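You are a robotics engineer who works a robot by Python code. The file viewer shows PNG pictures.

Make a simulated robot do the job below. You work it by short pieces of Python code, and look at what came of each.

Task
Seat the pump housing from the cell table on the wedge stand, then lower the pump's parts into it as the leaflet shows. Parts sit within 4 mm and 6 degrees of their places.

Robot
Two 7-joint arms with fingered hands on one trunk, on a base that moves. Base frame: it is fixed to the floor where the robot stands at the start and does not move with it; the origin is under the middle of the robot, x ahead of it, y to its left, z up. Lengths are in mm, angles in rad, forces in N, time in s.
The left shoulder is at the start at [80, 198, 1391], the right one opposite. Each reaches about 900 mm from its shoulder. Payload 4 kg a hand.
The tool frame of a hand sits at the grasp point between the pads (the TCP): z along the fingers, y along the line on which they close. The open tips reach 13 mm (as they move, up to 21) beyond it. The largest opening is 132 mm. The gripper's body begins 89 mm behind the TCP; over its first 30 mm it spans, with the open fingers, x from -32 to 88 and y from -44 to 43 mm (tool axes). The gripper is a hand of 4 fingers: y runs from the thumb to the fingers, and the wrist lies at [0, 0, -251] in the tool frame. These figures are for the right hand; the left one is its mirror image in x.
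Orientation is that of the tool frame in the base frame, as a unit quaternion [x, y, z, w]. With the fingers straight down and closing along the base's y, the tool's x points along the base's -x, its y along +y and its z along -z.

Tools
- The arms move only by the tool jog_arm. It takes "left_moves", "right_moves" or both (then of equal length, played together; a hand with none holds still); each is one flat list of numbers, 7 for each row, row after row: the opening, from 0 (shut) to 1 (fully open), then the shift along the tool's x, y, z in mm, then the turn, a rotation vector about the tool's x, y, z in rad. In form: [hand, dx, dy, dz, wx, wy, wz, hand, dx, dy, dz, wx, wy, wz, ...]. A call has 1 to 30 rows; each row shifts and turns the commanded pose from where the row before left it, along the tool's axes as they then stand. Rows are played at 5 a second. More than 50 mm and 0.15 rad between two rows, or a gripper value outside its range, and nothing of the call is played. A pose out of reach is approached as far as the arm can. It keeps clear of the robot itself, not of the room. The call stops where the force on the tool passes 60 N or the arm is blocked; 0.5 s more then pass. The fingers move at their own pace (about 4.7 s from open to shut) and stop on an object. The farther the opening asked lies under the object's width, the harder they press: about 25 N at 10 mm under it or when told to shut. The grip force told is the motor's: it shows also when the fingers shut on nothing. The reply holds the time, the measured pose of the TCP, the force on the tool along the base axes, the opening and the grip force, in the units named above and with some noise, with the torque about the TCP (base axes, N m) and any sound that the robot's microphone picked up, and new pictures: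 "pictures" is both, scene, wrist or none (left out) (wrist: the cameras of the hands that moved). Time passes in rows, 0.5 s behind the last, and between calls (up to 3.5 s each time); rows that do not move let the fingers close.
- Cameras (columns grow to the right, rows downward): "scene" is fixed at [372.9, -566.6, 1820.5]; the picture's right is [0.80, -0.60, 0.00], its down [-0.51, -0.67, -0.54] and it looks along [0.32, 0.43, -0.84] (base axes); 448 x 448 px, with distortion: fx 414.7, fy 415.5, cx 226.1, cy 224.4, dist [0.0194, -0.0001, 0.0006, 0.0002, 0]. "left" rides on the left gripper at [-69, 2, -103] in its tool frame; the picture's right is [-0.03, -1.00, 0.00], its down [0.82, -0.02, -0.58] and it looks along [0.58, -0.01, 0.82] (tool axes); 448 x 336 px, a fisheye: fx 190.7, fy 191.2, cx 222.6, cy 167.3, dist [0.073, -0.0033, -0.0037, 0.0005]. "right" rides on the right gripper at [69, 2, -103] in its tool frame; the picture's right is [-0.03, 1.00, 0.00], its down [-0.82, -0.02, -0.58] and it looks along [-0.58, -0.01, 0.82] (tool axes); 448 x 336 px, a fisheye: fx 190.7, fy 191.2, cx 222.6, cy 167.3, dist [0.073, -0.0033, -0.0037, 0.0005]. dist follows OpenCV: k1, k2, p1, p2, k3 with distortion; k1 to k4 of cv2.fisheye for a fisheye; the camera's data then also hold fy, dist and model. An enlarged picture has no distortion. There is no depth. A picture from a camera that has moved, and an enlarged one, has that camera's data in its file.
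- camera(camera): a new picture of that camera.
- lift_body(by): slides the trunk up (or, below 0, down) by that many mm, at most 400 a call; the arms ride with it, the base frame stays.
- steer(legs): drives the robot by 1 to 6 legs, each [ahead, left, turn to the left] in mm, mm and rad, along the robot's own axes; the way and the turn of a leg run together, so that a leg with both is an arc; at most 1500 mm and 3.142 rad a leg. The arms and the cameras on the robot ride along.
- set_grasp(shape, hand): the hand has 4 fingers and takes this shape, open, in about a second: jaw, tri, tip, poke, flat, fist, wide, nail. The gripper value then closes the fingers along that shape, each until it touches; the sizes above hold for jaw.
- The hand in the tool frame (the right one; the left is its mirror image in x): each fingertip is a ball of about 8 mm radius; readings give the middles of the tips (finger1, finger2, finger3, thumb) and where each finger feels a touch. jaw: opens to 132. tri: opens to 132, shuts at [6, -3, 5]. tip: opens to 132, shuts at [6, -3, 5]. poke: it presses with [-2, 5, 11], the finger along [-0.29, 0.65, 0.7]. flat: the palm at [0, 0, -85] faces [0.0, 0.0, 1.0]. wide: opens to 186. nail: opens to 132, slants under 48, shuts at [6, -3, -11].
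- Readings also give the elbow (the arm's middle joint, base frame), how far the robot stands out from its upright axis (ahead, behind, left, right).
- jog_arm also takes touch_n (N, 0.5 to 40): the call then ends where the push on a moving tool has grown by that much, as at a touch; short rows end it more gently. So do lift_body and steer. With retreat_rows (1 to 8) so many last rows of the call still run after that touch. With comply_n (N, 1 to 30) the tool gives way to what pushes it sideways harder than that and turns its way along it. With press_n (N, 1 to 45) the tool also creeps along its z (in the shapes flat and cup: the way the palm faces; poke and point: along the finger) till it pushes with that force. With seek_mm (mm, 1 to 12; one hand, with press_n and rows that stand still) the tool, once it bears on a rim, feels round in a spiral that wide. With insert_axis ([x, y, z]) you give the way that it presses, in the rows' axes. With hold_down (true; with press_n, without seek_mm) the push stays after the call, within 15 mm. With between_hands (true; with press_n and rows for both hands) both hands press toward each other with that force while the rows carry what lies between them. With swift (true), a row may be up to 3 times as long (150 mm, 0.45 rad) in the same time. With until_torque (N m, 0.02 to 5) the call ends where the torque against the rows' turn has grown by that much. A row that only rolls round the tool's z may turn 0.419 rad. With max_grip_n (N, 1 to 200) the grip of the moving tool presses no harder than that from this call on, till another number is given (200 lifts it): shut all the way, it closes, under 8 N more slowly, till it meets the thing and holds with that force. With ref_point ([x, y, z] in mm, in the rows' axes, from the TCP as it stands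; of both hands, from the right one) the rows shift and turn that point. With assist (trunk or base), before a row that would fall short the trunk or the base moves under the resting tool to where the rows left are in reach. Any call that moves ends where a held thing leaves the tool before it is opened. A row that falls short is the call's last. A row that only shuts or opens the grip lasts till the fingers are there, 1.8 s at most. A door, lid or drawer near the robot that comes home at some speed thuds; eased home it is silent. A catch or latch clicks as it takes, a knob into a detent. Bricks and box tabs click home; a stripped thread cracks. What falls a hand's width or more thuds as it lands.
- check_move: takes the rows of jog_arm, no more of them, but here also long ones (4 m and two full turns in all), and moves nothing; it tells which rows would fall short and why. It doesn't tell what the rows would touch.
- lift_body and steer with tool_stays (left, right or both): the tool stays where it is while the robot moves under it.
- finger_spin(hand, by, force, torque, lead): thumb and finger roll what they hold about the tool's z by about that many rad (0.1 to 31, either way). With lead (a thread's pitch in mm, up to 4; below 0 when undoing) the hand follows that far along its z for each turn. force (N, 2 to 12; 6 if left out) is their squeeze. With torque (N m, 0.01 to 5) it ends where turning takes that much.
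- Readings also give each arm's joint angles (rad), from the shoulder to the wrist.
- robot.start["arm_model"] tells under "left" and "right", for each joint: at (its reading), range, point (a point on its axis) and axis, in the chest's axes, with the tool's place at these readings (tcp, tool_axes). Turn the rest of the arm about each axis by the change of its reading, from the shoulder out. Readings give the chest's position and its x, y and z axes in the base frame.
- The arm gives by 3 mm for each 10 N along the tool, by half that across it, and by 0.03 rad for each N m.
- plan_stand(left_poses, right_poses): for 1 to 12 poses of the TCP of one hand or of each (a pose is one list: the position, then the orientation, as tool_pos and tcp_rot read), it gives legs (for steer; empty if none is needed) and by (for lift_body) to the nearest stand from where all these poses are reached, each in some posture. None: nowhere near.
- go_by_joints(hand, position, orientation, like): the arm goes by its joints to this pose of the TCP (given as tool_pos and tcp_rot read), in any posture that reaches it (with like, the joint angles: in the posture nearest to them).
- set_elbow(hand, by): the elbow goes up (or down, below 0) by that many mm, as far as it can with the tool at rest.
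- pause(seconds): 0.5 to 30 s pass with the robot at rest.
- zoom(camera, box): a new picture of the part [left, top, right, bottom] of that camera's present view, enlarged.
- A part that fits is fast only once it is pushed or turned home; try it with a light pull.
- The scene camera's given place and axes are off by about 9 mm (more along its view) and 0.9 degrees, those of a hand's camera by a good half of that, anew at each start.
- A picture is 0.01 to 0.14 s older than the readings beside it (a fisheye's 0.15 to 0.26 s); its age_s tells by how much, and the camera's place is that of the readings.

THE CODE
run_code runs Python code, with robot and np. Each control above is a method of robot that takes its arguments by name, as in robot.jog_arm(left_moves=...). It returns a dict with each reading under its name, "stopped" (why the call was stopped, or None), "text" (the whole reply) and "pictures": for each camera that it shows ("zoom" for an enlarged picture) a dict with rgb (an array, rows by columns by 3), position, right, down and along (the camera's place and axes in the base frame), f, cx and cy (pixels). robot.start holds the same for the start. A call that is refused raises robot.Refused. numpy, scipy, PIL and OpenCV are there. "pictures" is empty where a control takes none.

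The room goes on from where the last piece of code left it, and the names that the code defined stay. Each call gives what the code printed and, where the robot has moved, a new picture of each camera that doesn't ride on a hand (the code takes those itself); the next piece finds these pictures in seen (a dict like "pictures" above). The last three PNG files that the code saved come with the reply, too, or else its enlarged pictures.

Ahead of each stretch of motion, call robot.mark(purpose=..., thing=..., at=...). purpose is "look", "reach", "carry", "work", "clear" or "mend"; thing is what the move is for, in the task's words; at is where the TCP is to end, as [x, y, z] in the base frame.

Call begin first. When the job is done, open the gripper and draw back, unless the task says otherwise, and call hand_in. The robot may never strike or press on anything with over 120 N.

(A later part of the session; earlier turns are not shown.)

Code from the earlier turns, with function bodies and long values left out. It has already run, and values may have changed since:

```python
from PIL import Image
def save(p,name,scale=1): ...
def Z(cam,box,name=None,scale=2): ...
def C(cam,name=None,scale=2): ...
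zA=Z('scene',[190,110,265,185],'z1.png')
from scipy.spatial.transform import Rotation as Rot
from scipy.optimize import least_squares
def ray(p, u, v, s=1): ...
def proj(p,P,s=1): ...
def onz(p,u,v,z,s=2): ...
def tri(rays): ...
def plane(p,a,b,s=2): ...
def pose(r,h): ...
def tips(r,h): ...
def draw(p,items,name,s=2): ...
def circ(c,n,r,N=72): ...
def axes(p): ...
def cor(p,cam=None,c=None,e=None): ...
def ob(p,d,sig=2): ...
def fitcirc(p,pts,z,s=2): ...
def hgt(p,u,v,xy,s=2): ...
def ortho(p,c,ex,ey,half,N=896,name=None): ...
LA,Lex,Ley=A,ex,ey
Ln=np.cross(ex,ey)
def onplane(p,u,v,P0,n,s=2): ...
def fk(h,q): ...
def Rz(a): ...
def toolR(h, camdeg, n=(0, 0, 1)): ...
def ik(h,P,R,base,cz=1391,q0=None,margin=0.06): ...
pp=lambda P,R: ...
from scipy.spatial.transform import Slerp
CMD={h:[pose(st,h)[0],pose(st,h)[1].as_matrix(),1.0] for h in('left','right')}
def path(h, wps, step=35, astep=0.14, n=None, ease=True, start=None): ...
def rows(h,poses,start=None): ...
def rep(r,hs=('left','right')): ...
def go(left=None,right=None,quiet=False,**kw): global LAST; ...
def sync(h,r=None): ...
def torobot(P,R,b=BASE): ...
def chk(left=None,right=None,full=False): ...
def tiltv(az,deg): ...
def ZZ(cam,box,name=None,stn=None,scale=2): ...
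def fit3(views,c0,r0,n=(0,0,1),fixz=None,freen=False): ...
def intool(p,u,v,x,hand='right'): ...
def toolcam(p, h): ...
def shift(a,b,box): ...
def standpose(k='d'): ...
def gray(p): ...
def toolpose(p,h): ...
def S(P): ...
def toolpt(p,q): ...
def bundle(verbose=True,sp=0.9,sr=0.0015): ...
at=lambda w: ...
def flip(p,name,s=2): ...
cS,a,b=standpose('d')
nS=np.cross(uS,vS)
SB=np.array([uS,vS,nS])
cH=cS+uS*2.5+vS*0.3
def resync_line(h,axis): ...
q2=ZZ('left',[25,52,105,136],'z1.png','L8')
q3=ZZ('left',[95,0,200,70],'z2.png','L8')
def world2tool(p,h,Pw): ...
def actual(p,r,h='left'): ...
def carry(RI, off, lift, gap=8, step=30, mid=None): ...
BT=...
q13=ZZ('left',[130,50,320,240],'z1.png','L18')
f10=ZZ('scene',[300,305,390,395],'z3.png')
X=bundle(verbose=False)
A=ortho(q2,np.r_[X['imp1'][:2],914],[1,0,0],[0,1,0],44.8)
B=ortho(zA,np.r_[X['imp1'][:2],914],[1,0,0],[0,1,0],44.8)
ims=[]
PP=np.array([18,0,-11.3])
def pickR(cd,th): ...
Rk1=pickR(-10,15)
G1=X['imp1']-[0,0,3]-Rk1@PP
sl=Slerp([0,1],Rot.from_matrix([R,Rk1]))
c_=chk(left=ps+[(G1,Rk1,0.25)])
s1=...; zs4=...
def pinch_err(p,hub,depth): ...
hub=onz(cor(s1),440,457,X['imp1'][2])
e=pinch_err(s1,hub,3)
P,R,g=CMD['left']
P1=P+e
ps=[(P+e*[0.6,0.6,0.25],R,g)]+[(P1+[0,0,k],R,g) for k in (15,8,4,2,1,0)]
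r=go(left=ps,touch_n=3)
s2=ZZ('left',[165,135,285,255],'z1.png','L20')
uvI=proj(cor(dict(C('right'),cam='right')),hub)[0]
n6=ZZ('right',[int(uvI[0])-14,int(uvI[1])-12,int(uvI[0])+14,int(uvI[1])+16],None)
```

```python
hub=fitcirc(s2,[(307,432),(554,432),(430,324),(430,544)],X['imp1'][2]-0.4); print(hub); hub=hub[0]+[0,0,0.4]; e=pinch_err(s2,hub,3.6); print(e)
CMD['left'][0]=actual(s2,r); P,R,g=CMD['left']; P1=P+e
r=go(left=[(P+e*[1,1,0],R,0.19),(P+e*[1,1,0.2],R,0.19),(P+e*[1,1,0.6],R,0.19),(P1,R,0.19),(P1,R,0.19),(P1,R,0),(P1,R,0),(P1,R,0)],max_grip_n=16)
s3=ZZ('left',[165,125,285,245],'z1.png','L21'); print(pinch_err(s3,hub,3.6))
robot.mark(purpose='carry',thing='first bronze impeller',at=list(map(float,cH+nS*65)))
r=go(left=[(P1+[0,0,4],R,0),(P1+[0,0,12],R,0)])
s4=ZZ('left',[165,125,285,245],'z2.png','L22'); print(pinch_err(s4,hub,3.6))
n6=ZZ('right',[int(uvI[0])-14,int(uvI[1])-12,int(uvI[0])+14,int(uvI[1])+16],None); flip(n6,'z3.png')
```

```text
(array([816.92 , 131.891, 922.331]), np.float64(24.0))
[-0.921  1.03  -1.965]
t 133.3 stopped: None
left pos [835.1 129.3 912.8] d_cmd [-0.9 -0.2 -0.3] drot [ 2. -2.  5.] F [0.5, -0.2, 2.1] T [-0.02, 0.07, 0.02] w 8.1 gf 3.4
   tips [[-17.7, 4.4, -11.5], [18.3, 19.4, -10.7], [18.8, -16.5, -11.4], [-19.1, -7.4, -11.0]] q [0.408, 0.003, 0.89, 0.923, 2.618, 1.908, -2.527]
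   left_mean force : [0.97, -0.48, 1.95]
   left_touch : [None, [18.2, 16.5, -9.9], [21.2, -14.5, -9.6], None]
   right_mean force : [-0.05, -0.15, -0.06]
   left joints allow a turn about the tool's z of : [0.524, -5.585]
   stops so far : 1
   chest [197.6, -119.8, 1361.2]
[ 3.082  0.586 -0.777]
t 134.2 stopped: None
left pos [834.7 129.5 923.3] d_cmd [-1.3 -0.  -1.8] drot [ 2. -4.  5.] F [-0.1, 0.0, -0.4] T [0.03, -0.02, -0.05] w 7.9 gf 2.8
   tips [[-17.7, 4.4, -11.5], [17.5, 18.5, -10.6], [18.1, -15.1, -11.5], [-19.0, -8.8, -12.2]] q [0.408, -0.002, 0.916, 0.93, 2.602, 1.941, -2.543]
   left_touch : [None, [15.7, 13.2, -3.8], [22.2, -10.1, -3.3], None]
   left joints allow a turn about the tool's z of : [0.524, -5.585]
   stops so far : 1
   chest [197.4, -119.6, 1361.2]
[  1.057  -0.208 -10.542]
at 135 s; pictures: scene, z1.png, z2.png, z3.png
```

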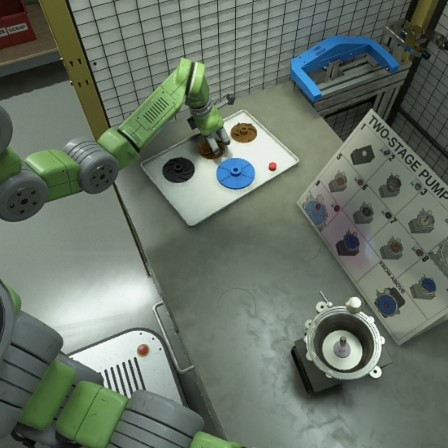

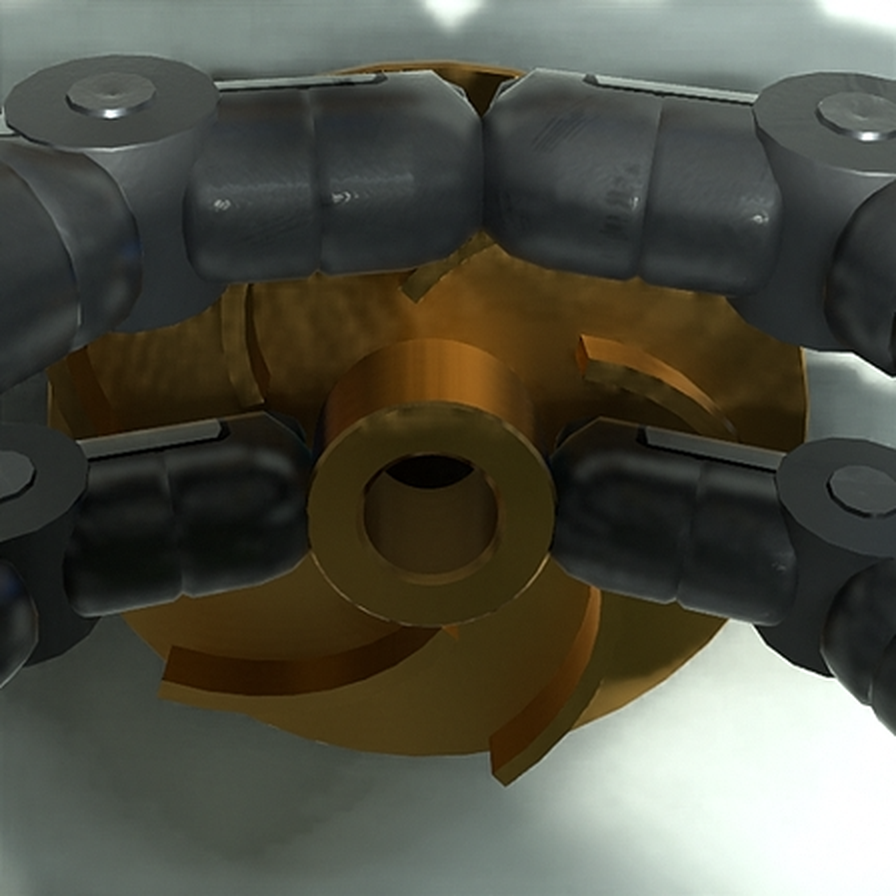

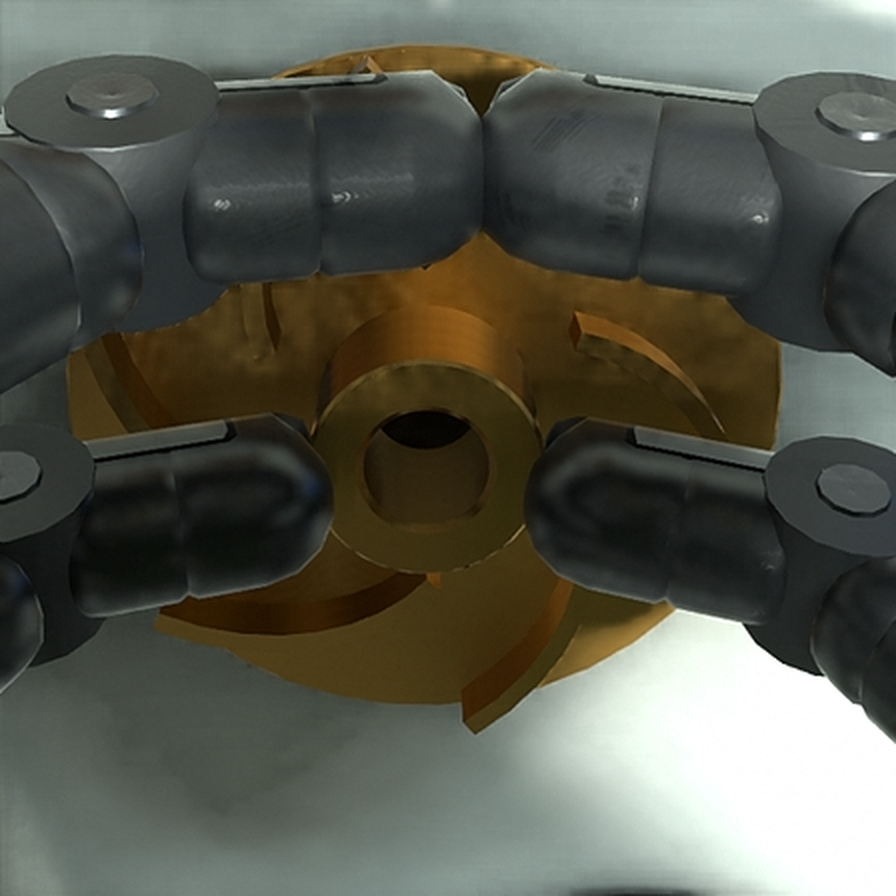

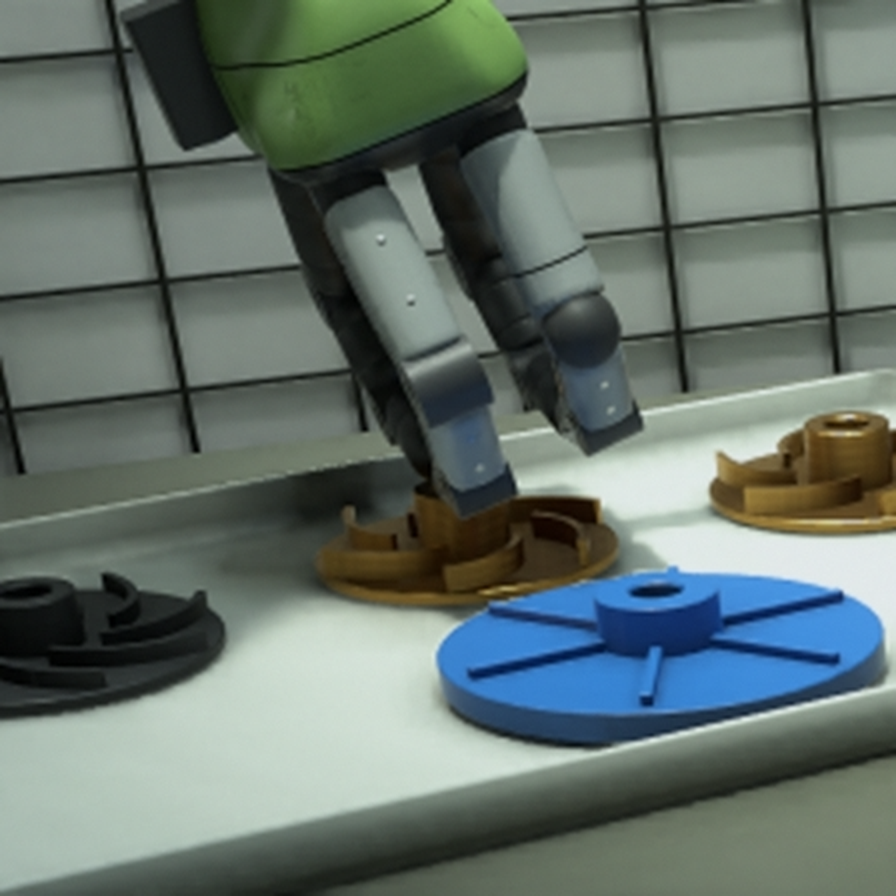

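```python
hub=fitcirc(s4,[(430,360),(428,572),(318,430),(538,430)],X['imp1'][2]-0.4); print(hub,onz(cor(s4),426,468,X['imp1'][2])); hub=onz(cor(s4),426,468,X['imp1'][2]); e=pinch_err(s4,hub,3.4); print(e)
for p_,uvs in ((s2,[(177,617),(513,694)]),(s4,[(157,627),(474,733)])):
    print([round(float(np.degrees(np.arctan2(*(onz(cor(p_),*uv_,913.2)-hub)[1::-1]))%60),1) for uv_ in uvs])
P,R,g=CMD['left']; P1=P+e
robot.mark(purpose='mend',thing='first bronze impeller',at=list(map(float,P1)))
r=go(left=[(P,R,0.24),(P+e*[1,1,0.4],R,0.24),(P+e*[1,1,0.7],R,0.2),(P+e*[1,1,0.9],R,0.2),(P1,R,0.2)],touch_n=4)
r=go(left=[(P1,R,0)]*3,max_grip_n=200)
for i in range(2):
    if r['left_grip_force']>20: break
    r=robot.pause(seconds=1.0); LAST=r; rep(r,['left'])
s3=ZZ('left',[165,125,285,245],'z1.png','L23'); print(pinch_err(s3,hub,3.4))
```

```text
(array([815.599, 133.202, 922.331]), np.float64(23.9)) [815.976 133.349 922.731]
[  0.113   1.25  -10.342]
[6.4, 8.2]
[1.0, 0.2]
t 136.8 stopped: None
left pos [835.7 129.9 913.8] d_cmd [-0.4 -0.9 -0.9] drot [ 2. -4.  5.] F [-0.1, -0.7, 1.5] T [0.01, 0.01, 0.02] w 25.4 gf 0.1
   tips [[-18.2, 21.0, -10.8], [17.9, 21.2, -11.1], [18.5, -20.7, -11.1], [-17.9, -20.7, -11.1]] q [0.412, 0.009, 0.89, 0.922, 2.618, 1.909, -2.532]
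   left_touch : [None, [22.7, 23.1, -5.8], [14.7, -24.9, -4.0], None]
   left joints allow a turn about the tool's z of : [0.524, -5.585]
   stops so far : 1
   chest [197.5, -119.7, 1361.3]
t 142.4 stopped: None
left pos [835.8 130.3 913.3] d_cmd [-0.3 -0.5 -1.4] drot [ 2. -2.  5.] F [0.2, 0.7, 0.5] T [0.04, 0.0, -0.02] w 8.5 gf 3.0
   tips [[-18.7, 4.6, -10.7], [18.4, 17.7, -11.3], [17.8, -18.8, -10.6], [-18.1, -8.5, -10.8]] q [0.412, 0.009, 0.89, 0.922, 2.618, 1.908, -2.532]
   left_mean force : [0.21, 0.25, 0.85]
   left_touch : [None, [19.2, 14.1, -9.5], [18.5, -12.7, -11.0], None]
   right_mean force : [0.09, 0.03, -0.06]
   left joints allow a turn about the tool's z of : [0.524, -5.585]
   stops so far : 1
   chest [197.6, -119.5, 1361.2]
t 143.5 stopped: None
left pos [835.8 130.3 913.3] d_cmd [-0.3 -0.5 -1.4] drot [ 2. -2.  5.] F [1.1, 0.8, 1.5] T [0.04, 0.0, -0.02] w 8.5 gf 2.7
   tips [[-18.7, 4.6, -10.7], [18.4, 17.7, -11.3], [17.8, -18.8, -10.6], [-18.1, -8.5, -10.8]] q [0.412, 0.009, 0.89, 0.922, 2.618, 1.908, -2.532]
   left_mean force : [0.42, 0.41, 0.7]
   left_touch : [None, [19.3, 13.7, -9.8], [19.0, -12.2, -10.7], None]
   right_mean force : [0.03, -0.05, 0.04]
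   stops so far : 1
   chest [197.6, -119.5, 1361.2]
t 144.5 stopped: None
left pos [835.8 130.3 913.3] d_cmd [-0.3 -0.5 -1.4] drot [ 2. -2.  5.] F [1.5, 0.6, 1.0] T [0.06, -0.01, -0.01] w 8.5 gf 3.2
   tips [[-18.7, 4.6, -10.7], [18.4, 17.7, -11.3], [17.8, -18.8, -10.6], [-18.1, -8.5, -10.8]] q [0.412, 0.009, 0.89, 0.922, 2.618, 1.908, -2.532]
   left_mean force : [0.38, 0.2, 0.57]
   left_touch : [None, [19.2, 14.0, -10.2], [18.7, -11.9, -11.1], None]
   right_mean force : [0.15, -0.05, 0.13]
   stops so far : 1
   chest [197.6, -119.5, 1361.2]
[-0.819 -0.092 -0.634]
at 144 s; pictures: scene, z1.png
```

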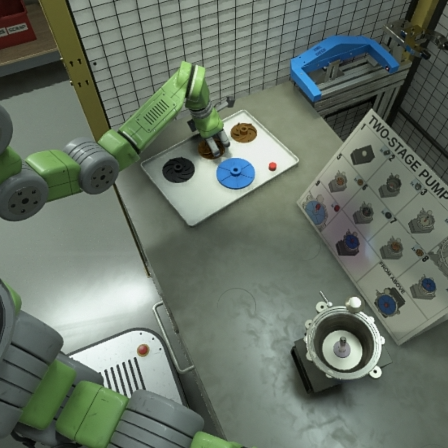

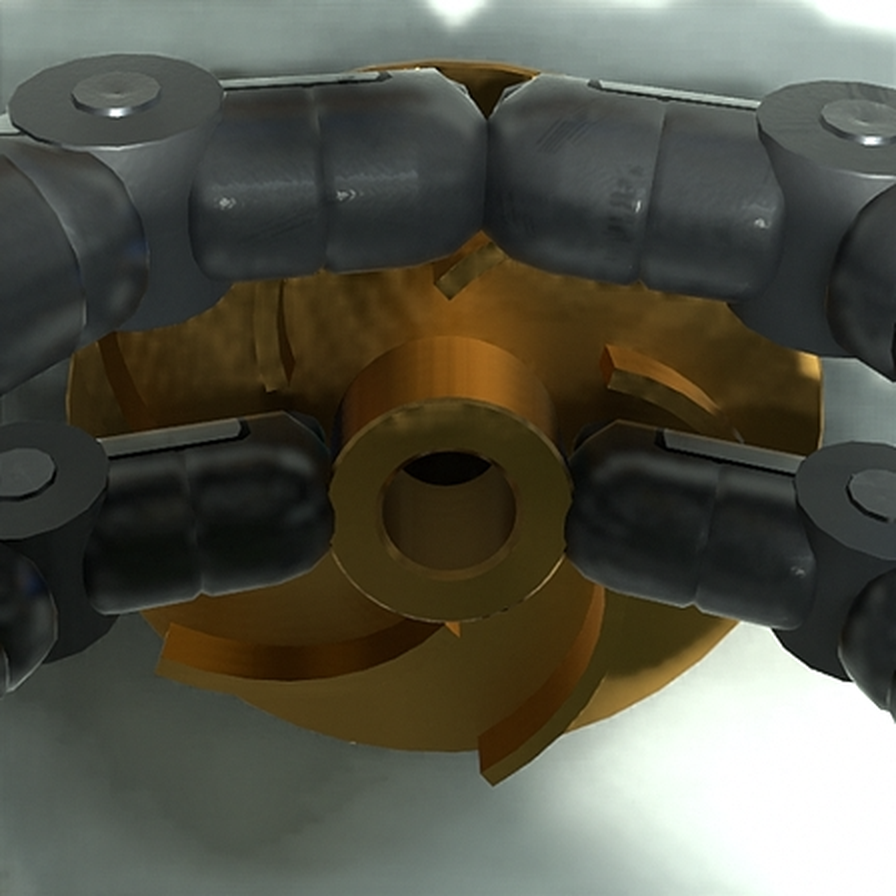

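```python
hub=onz(cor(s3),450,514,X['imp1'][2]); print(hub,[round(float(np.degrees(np.arctan2(*(onz(cor(s3),*uv_,913.2)-hub)[1::-1]))%60),1) for uv_ in [(156,671),(492,785)]])
PP=np.array([-18.3,-0.5,4.6])
def pickR(cd,th): return toolR('left',cd,tiltv(cd,th))
Rk1=pickR(104,15); G1=hub-[0,0,3]-Rk1@PP
CMD['left'][0]=actual(s3,r); P,R,g=CMD['left']; sl=Slerp([0,1],Rot.from_matrix([R,Rk1]))
Pm=np.array([826,125,958.]); Rm=sl(0.25).as_matrix()
psA=[(P,R,0.26),(P+[0,0,8],R,0.3),(P+[0,0,20],R,0.4)]+path('left',[(Pm,Rm,0.6)],step=15,start=(P+[0,0,20],R,0.4),ease=False)
psB=[(p,R_,0.25) for p,R_,_ in path('left',[(G1+[0,0,26],Rk1,0.25)],start=(Pm,Rm,1))]
c_=chk(left=psA+psB+[(G1,Rk1,0.25)]); print(len(psA),len(psB),c_)
if c_.startswith('every'):
    robot.mark(purpose='mend',thing='first bronze impeller',at=list(map(float,G1)))
    r=go(left=psA,quiet=True); print(r['stopped'])
    r=robot.set_grasp(shape='tri',hand='left')
    r=go(left=psB)
    s5=ZZ('left',[150,60,300,210],'z1.png','L24'); print(toolpose(s5,'left')[0])
    f9=ZZ('scene',[175,105,255,185],'z2.png')
```

```text
[816.665 132.508 922.731] [59.7, 59.4]
7 12 every row is in reach
None
t 153.0 stopped: None
left pos [819.  117.2 954.4] d_cmd [-1.2  0.8 -0.5] drot [-1. -2.  2.] F [-0.2, -0.3, -0.5] T [0.04, 0.02, -0.03] w 32.0 gf 0.1
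   tips [[-18.0, 24.0, 4.8], [18.3, 23.4, 5.3], [18.4, -23.5, 4.7], [-17.1, -24.2, 4.9]] q [0.476, 0.248, 0.726, 0.925, 2.498, 2.417, -0.843]
   left joints allow a turn about the tool's z of : [2.269, -4.014]
   stops so far : 1
   chest [197.9, -119.3, 1361.2]
[820.78  117.425 953.844]
at 153 s; pictures: scene, z1.png, z2.png
```

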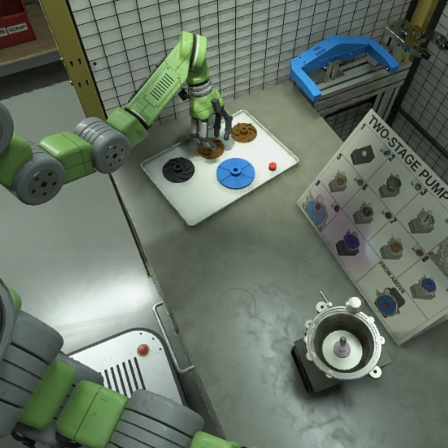

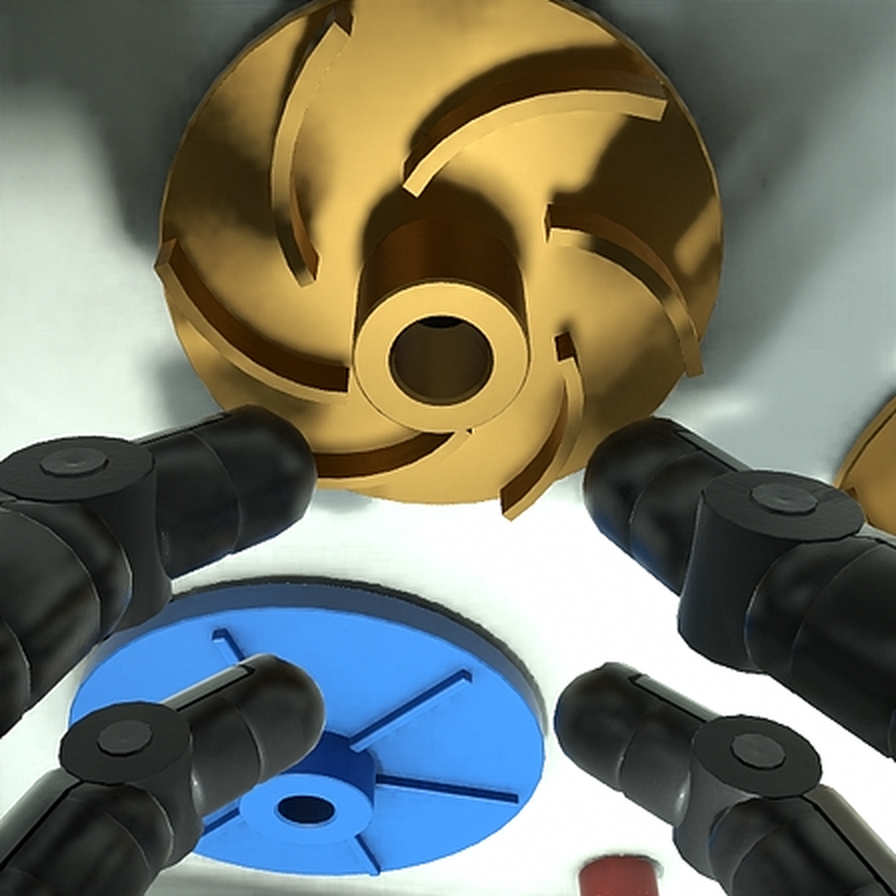

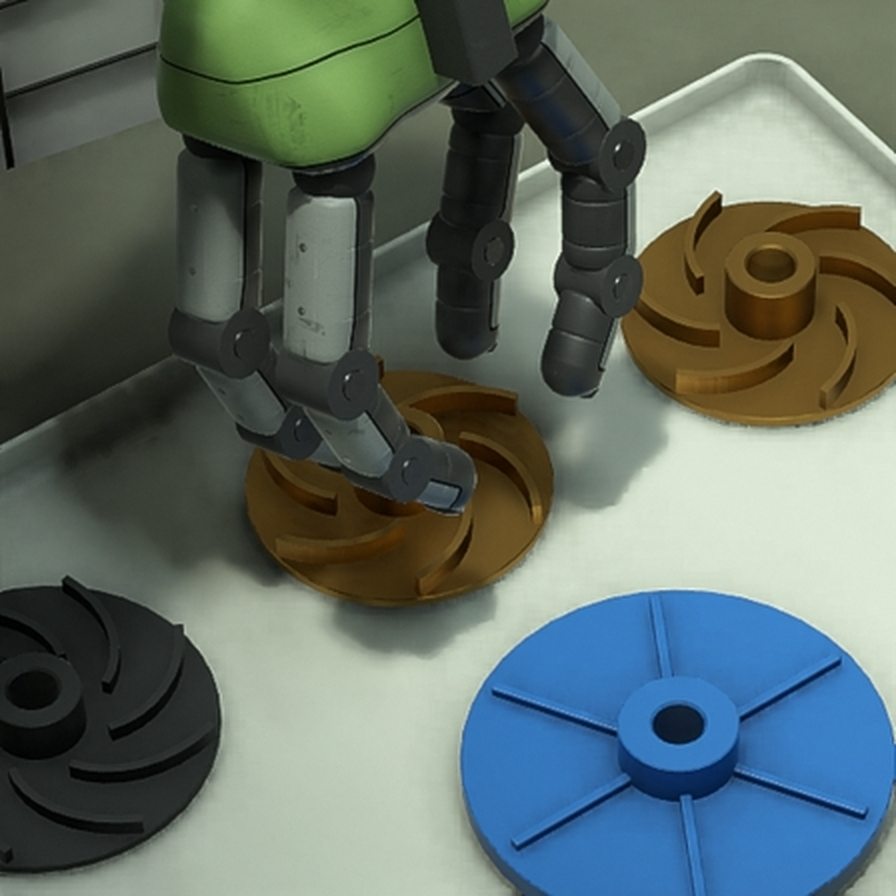

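```python
hub=onz(cor(s5),441,360,X['imp1'][2]); e=pinch_err(s5,hub,3.3); print(hub,e,fitcirc(s5,[(353,357),(529,357),(441,279),(441,434)],X['imp1'][2]-0.4))
print('vane tips',[round(float(np.degrees(np.arctan2(*(onz(cor(s5),*uv_,913.2)-hub)[1::-1]))%60),1) for uv_ in [(342,31),(663,110),(696,376),(507,516),(161,266)]])
P,R,g=CMD['left']; P1=P+e
ps=[(P+e*[0.6,0.6,0.25],R,0.22)]+[(P1+[0,0,k],R,0.22) for k in (12,7,4,2,1,0)]
r=go(left=ps,touch_n=3.5)
s6=ZZ('left',[175,75,275,175],'z1.png','L25'); print(pinch_err(s6,hub,3.3))
```

```text
[815.274 134.829 922.731] [ -1.957   1.305 -25.219] (array([815.425, 134.284, 922.331]), np.float64(23.7))
vane tips [3.2, 2.7, 2.2, 3.0, 3.9]
t 154.9 stopped: None
left pos [816.3 118.4 929.2] d_cmd [-1.9  0.7 -0.5] drot [ 2. -2. -1.] F [0.4, 0.6, 0.9] T [0.03, 0.0, -0.04] w 29.3 gf 0.0
   tips [[-17.7, 21.4, 5.4], [18.1, 22.2, 5.0], [17.1, -22.0, 4.7], [-17.5, -22.1, 5.1]] q [0.478, 0.243, 0.665, 0.944, 2.553, 2.33, -0.799]
   left_touch : [None, None, None, [-16.2, -21.0, 12.4]]
   left joints allow a turn about the tool's z of : [2.269, -3.84]
   stops so far : 1
   chest [197.9, -119.4, 1361.2]
[0.78  0.087 0.109]
at 155 s; pictures: scene, z1.png
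```

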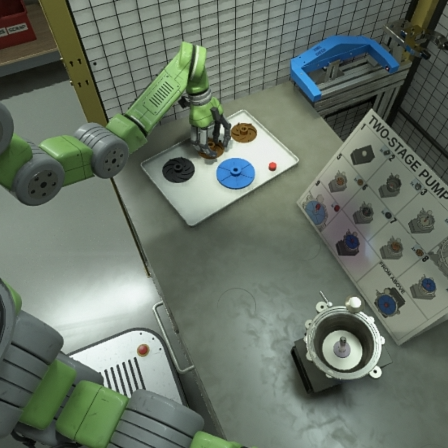

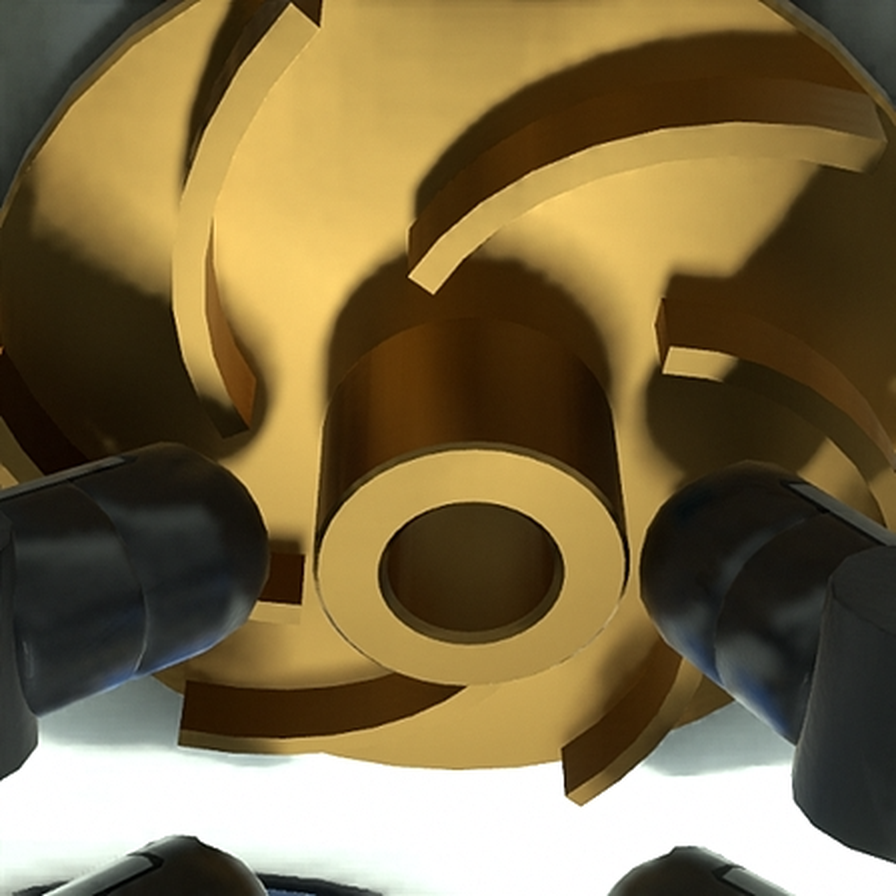

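```python
def grip_and_try(shift=(0,0,0),need=10,mg=200):
    global LAST
    P,R,g=CMD['left']; P1=P+R@np.array(shift,float)
    r=go(left=[(P1,R,0)]*4,max_grip_n=mg)
    a=ZZ('left',[165,65,285,185],'z1.png','Lg%d'%int(r['t']))
    if r['left_grip_force']>need:
        r=go(left=[(P1+[0,0,4],R,0),(P1+[0,0,13],R,0)])
    b=ZZ('left',[165,65,285,185],'z2.png','Lh%d'%int(r['t']))
    return a,b,r
robot.mark(purpose='carry',thing='first bronze impeller',at=list(map(float,cH+nS*75)))
s7,s8,r=grip_and_try((0,-1,0))
n6=ZZ('right',[int(uvI[0])-14,int(uvI[1])-12,int(uvI[0])+14,int(uvI[1])+16],None); flip(n6,'z3.png')
```

```text
t 156.2 stopped: None
left pos [817.5 119.9 929.5] d_cmd [-1.7  2.  -0.2] drot [ 2. -2. -1.] F [-0.7, 0.9, -0.1] T [0.06, -0.03, 0.04] w 15.2 gf 0.1
   tips [[-17.7, 18.8, 4.7], [18.2, 10.2, 4.6], [17.3, -7.4, 4.7], [-17.4, -19.7, 5.5]] q [0.48, 0.246, 0.663, 0.941, 2.553, 2.33, -0.799]
   left_mean force : [-0.14, 0.0, 1.26]
   left_touch : [None, None, None, [-16.0, -18.5, 10.8]]
   right_mean force : [0.0, 0.01, 0.11]
   left joints allow a turn about the tool's z of : [2.269, -3.84]
   stops so far : 1
   chest [197.7, -119.4, 1361.2]
at 156 s; pictures: scene, z1.png, z2.png, z3.png
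```

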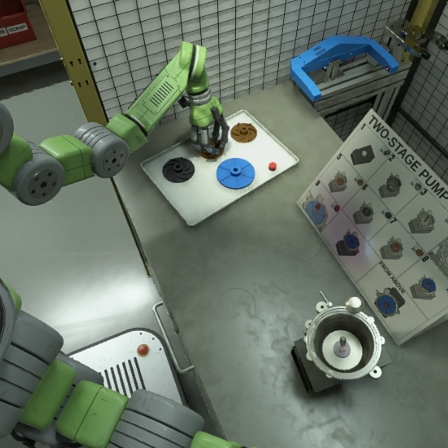

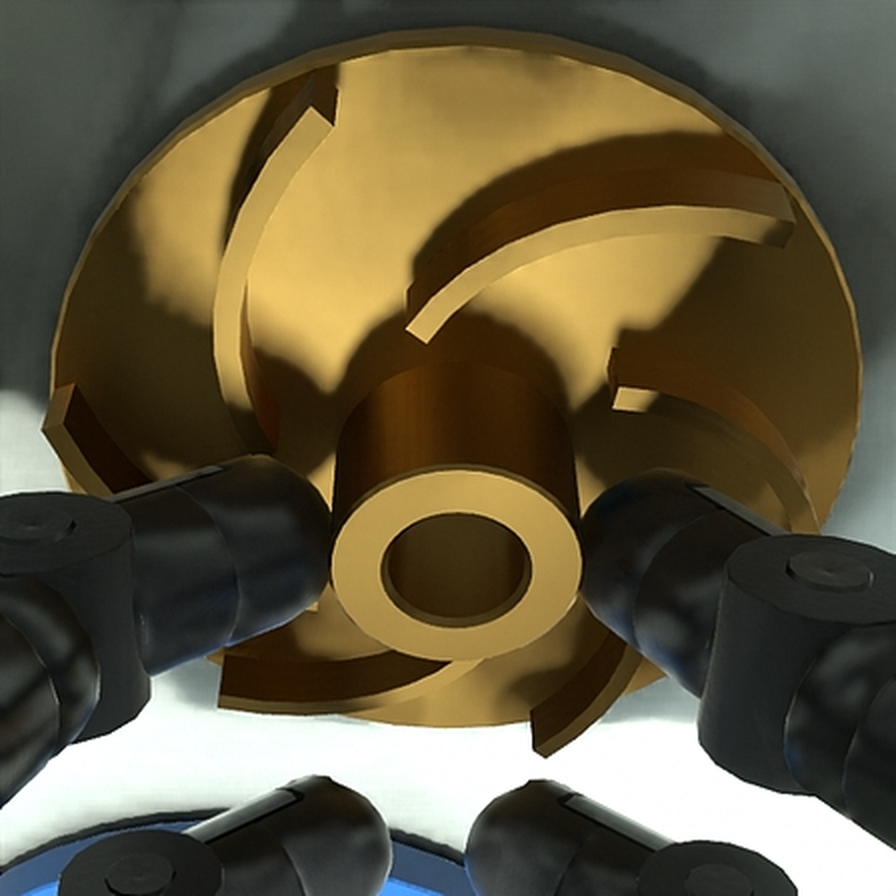

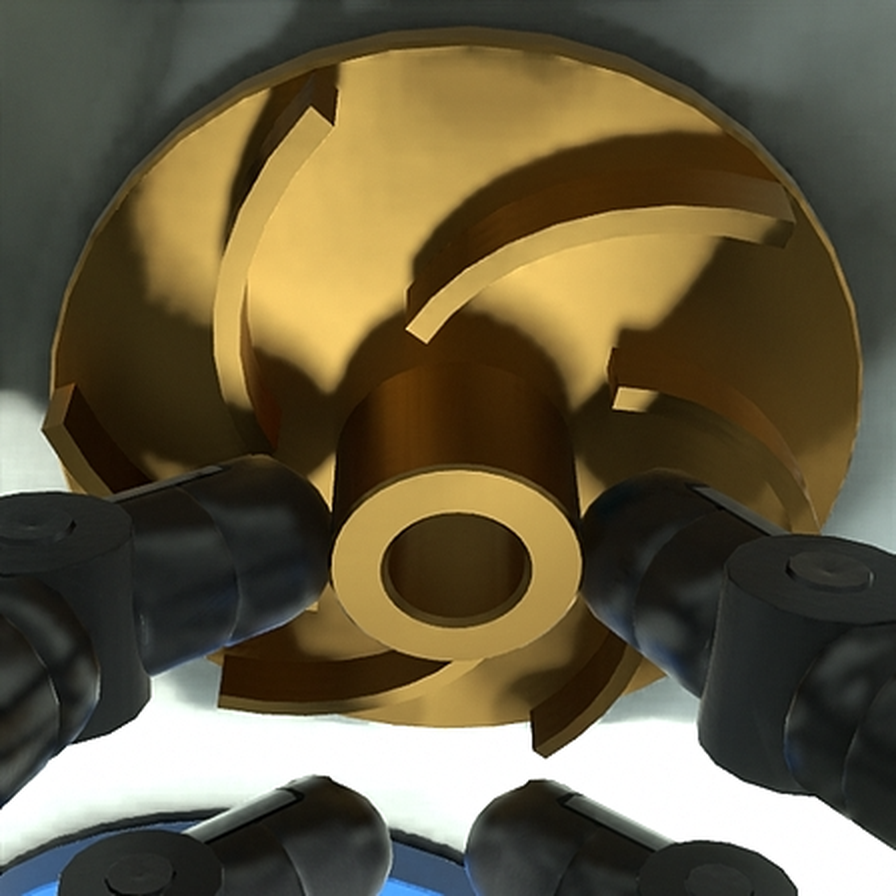

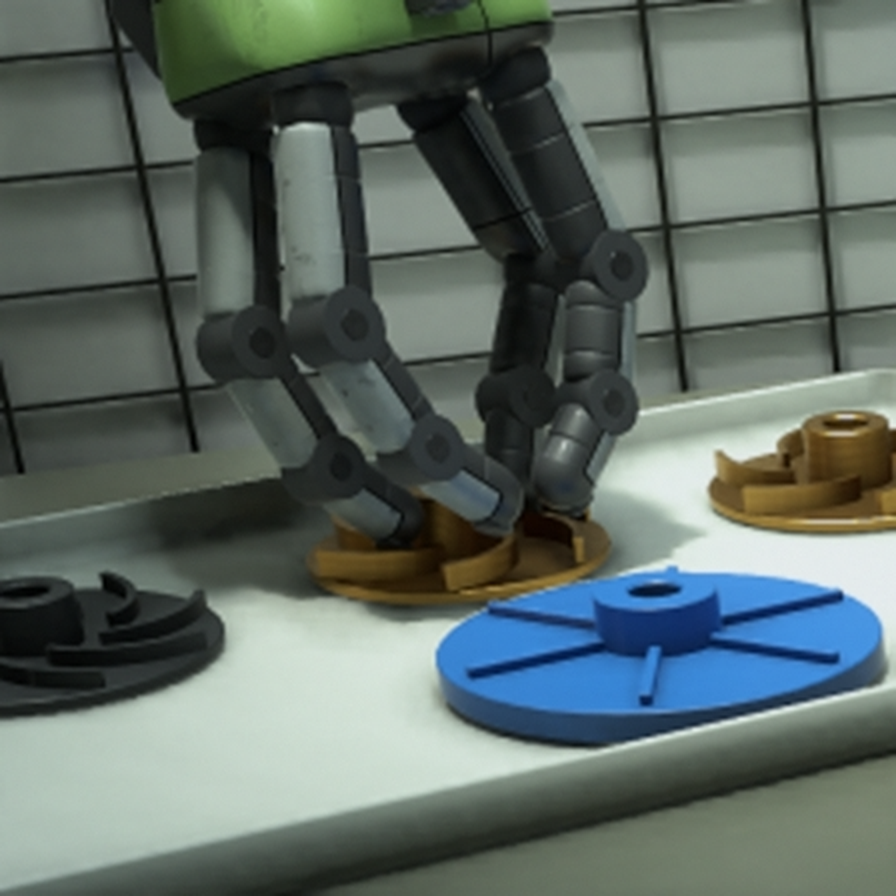

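```python
def wait_and_try(need=15):
    global LAST
    P1,R,g=CMD['left']; r=LAST
    for i in range(3):
        if r['left_grip_force']>20: break
        r=robot.pause(seconds=0.7); LAST=r
    rep(r,['left'])
    a=ZZ('left',[165,65,285,185],'z1.png','Lg%d'%int(r['t']))
    if r['left_grip_force']>need:
        r=go(left=[(P1+[0,0,4],R,0),(P1+[0,0,13],R,0)])
    b=ZZ('left',[165,65,285,185],'z2.png','Lh%d'%int(r['t']))
    return a,b,r
s7,s8,r=wait_and_try(8)
n6=ZZ('right',[int(uvI[0])-14,int(uvI[1])-12,int(uvI[0])+14,int(uvI[1])+16],None); flip(n6,'z3.png')
```

```text
t 158.3 stopped: None
left pos [817.6 119.9 929.1] d_cmd [-1.6  2.  -0.6] drot [-1. -2.  1.] F [-0.5, 0.6, 0.2] T [0.01, -0.08, 0.03] w 12.7 gf 10.9
   tips [[-18.1, 15.7, 5.1], [18.6, 6.9, 5.1], [17.4, -3.8, 4.6], [-17.8, -17.3, 5.0]] q [0.48, 0.244, 0.663, 0.942, 2.555, 2.328, -0.798]
   left_mean force : [0.01, 0.4, -0.2]
   left_touch : [[-18.0, 11.0, 5.3], None, None, [-15.4, -16.7, 10.1]]
   right_mean force : [-0.3, 0.11, 0.0]
   stops so far : 1
   chest [197.9, -119.3, 1361.2]
t 159.1 stopped: None
left pos [817.  118.5 942. ] d_cmd [-2.2  0.6 -0.7] drot [ 0. -1.  0.] F [0.0, 0.8, -1.6] T [-0.01, 0.0, 0.0] w 12.6 gf 17.5
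   tips [[-18.1, 15.7, 5.1], [18.6, 6.9, 5.1], [17.4, -3.8, 4.6], [-17.8, -17.3, 5.0]] q [0.482, 0.236, 0.7, 0.942, 2.524, 2.379, -0.827]
   left_touch : [[-17.7, 11.5, 5.2], None, None, [-15.5, -14.7, 7.8]]
   left joints allow a turn about the tool's z of : [2.269, -3.84]
   stops so far : 1
   chest [198.0, -119.3, 1361.2]
at 159 s; pictures: scene, z1.png, z2.png, z3.png
```

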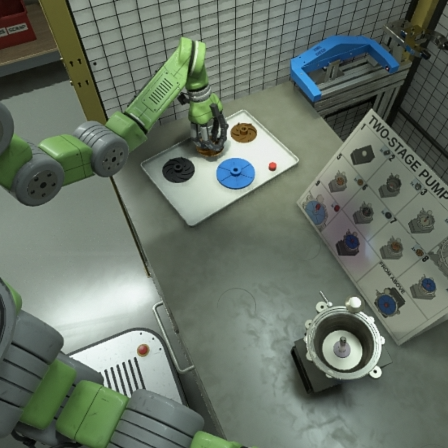

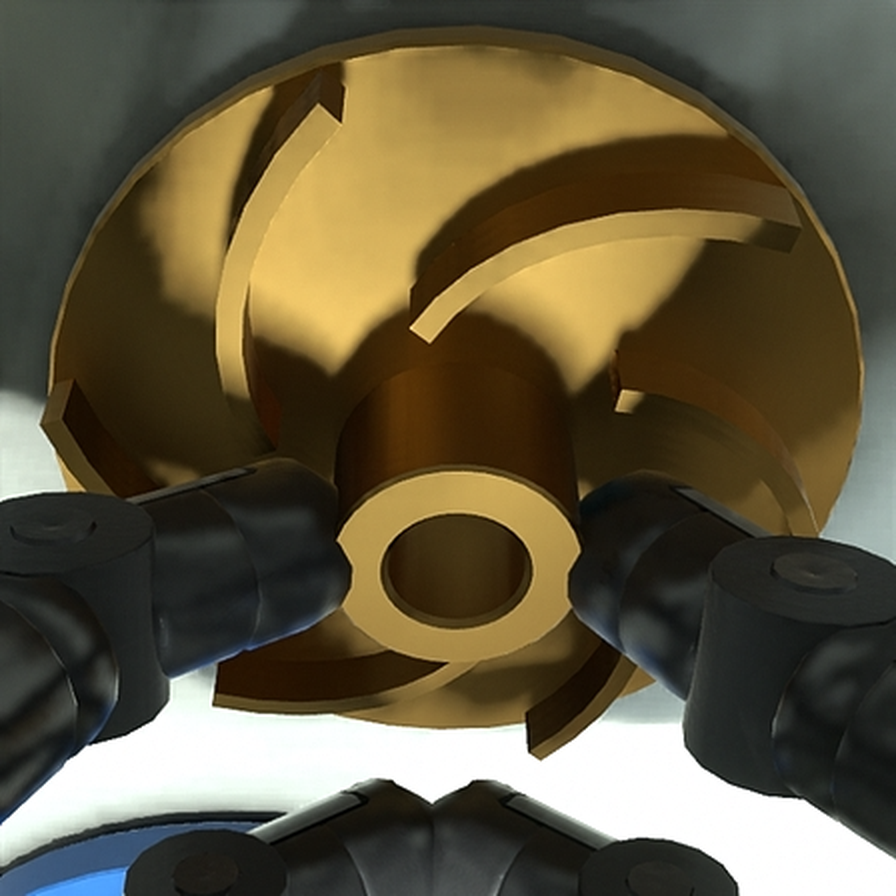

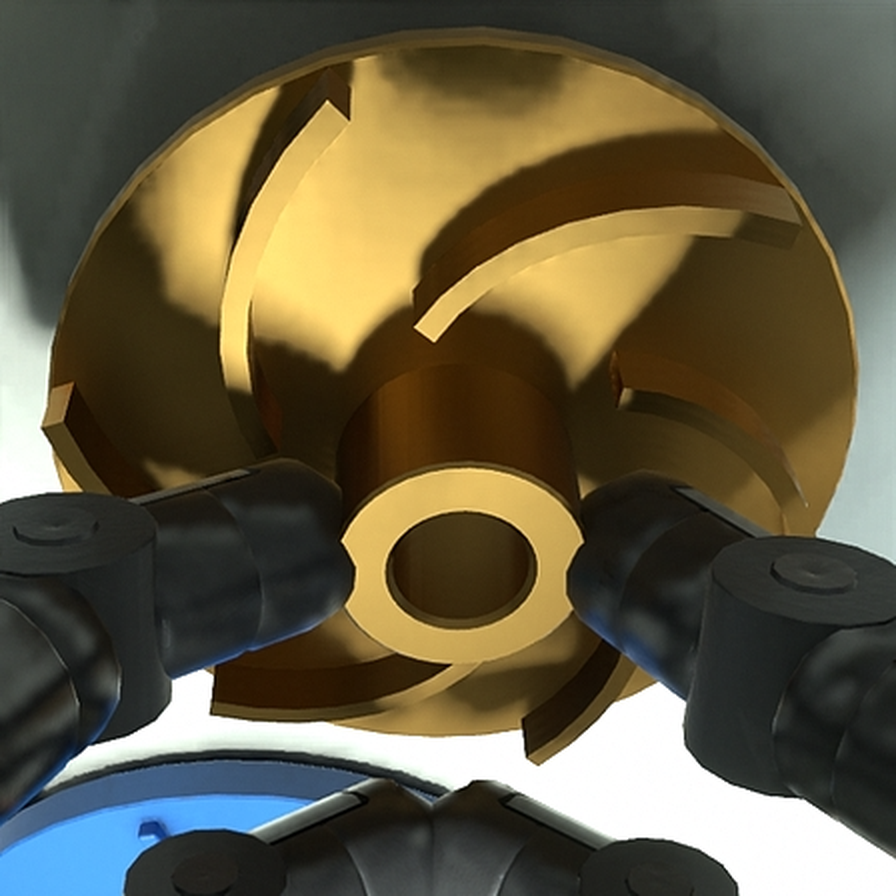

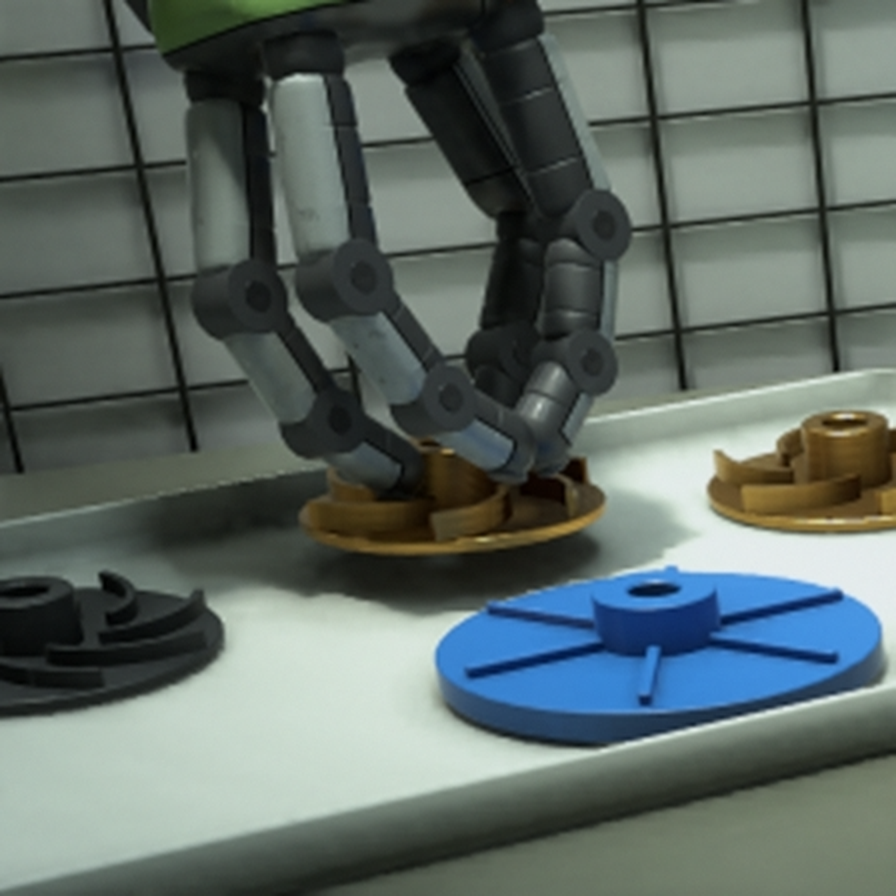

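```python
def model_from(p,hubuv,hubz,pts):
    # part frame: origin hub top centre, axes = base axes as it lay on the tray
    c=onz(cor(p),*hubuv,hubz); return c,np.array([onz(cor(p),u,v,z)-c for u,v,z in pts])
def pnp(p,M,uvs,R0_,t0):
    kt=toolcam(p,'left')
    def f(x): return (proj(kt,(Rot.from_rotvec(x[3:]).as_matrix()@R0_@M.T).T+x[:3],2)-np.array(uvs)).ravel()
    s=least_squares(f,np.r_[t0,0,0,0],x_scale=[1,1,1,.02,.02,.02]); print('  pnp t',s.x[:3].round(2),'drot deg',np.degrees(s.x[3:]).round(1),'rms',s.fun.std().round(1))
    return Rot.from_rotvec(s.x[3:]).as_matrix()@R0_,s.x[:3]
hz=X['imp1'][2]
ref=[(319,104),(340,124),(429,343),(41,422),(214,704),(541,759),(791,252)]
c0,Mi=model_from(s7,(457,571),hz,[(u,v,913.2) for u,v in ref]+[(457,571,hz)])
print(np.c_[np.hypot(Mi[:,0],Mi[:,1]),np.degrees(np.arctan2(Mi[:,1],Mi[:,0]))%60].round(1))
Pt,Rt=toolpose(s7,'left'); Rp0,tp0=Rt.T,Rt.T@(c0-Pt); print(tp0)
Rp,tp=pnp(s8,Mi,[(329,101),(350,121),(433,341),(43,425),(211,714),(537,766),(792,247),(462,570)],Rp0,tp0)
TILT=Rot.from_rotvec(np.cross([0,0,1],nS)/np.linalg.norm(np.cross([0,0,1],nS))*np.arccos(nS[2])).as_matrix()
RI=TILT@Rz(np.radians(14))@Rp.T; off=tp+Rp@[0,0,-19.4]
TOP=cS+SB.T@[1.9,0.9,111.1]
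ps=carry(RI,off,25); c_=chk(left=ps); print(len(ps),c_, chk(left=ps[::3]+[(ps[-1][0]-nS*70,RI,0)]))
if c_.startswith('every'):
    r=go(left=ps)
    s9=ZZ('left',[165,65,285,185],'z1.png','L30'); Pt,Rt=toolpose(s9,'left'); print(S(Pt+Rt@off),S(pose(r,'left')[0]+Rt@off),S(TOP))
    BT2=[BT[0]-8,BT[1]-5,BT[2]+8,BT[3]+11]
    n10=ZZ('right',BT2,'z2.png','R30')
```

```text
[[38.9  1.8]
 [37.1  0.2]
 [17.7 54.1]
 [39.1  1.8]
 [39.3  2.2]
 [39.6  1.6]
 [37.2 59.6]
 [ 0.   0. ]]
[-17.517  -0.532   1.602]
  pnp t [-17.58  -1.04   1.81] drot deg [-2.1  1.9  0.3] rms 0.6
25 every row is in reach every row is in reach
t 165.5 stopped: None
left pos [ 661.8 -517.1 1110.7] d_cmd [-1.1 -0.5 -0.4] drot [ 3.  3. -2.] F [0.4, 0.8, -1.4] T [-0.06, -0.02, 0.0] w 12.4 gf 25.2
   tips [[-18.3, 16.0, 4.3], [17.7, 6.6, 3.8], [18.0, -3.1, 3.9], [-18.4, -16.4, 5.2]] q [-0.88, 0.871, 0.223, 1.056, 2.175, 2.185, 0.742]
   left_touch : [[-18.2, 10.6, 5.0], None, None, [-15.2, -15.3, 8.6]]
   left joints allow a turn about the tool's z of : [3.84, -2.269]
   stops so far : 1
   chest [197.5, -123.1, 1357.4]
[  0.578   1.135 118.64 ] [  0.813   0.251 119.048] [  1.9   0.9 111.1]
at 166 s; pictures: scene, z1.png, z2.png
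```

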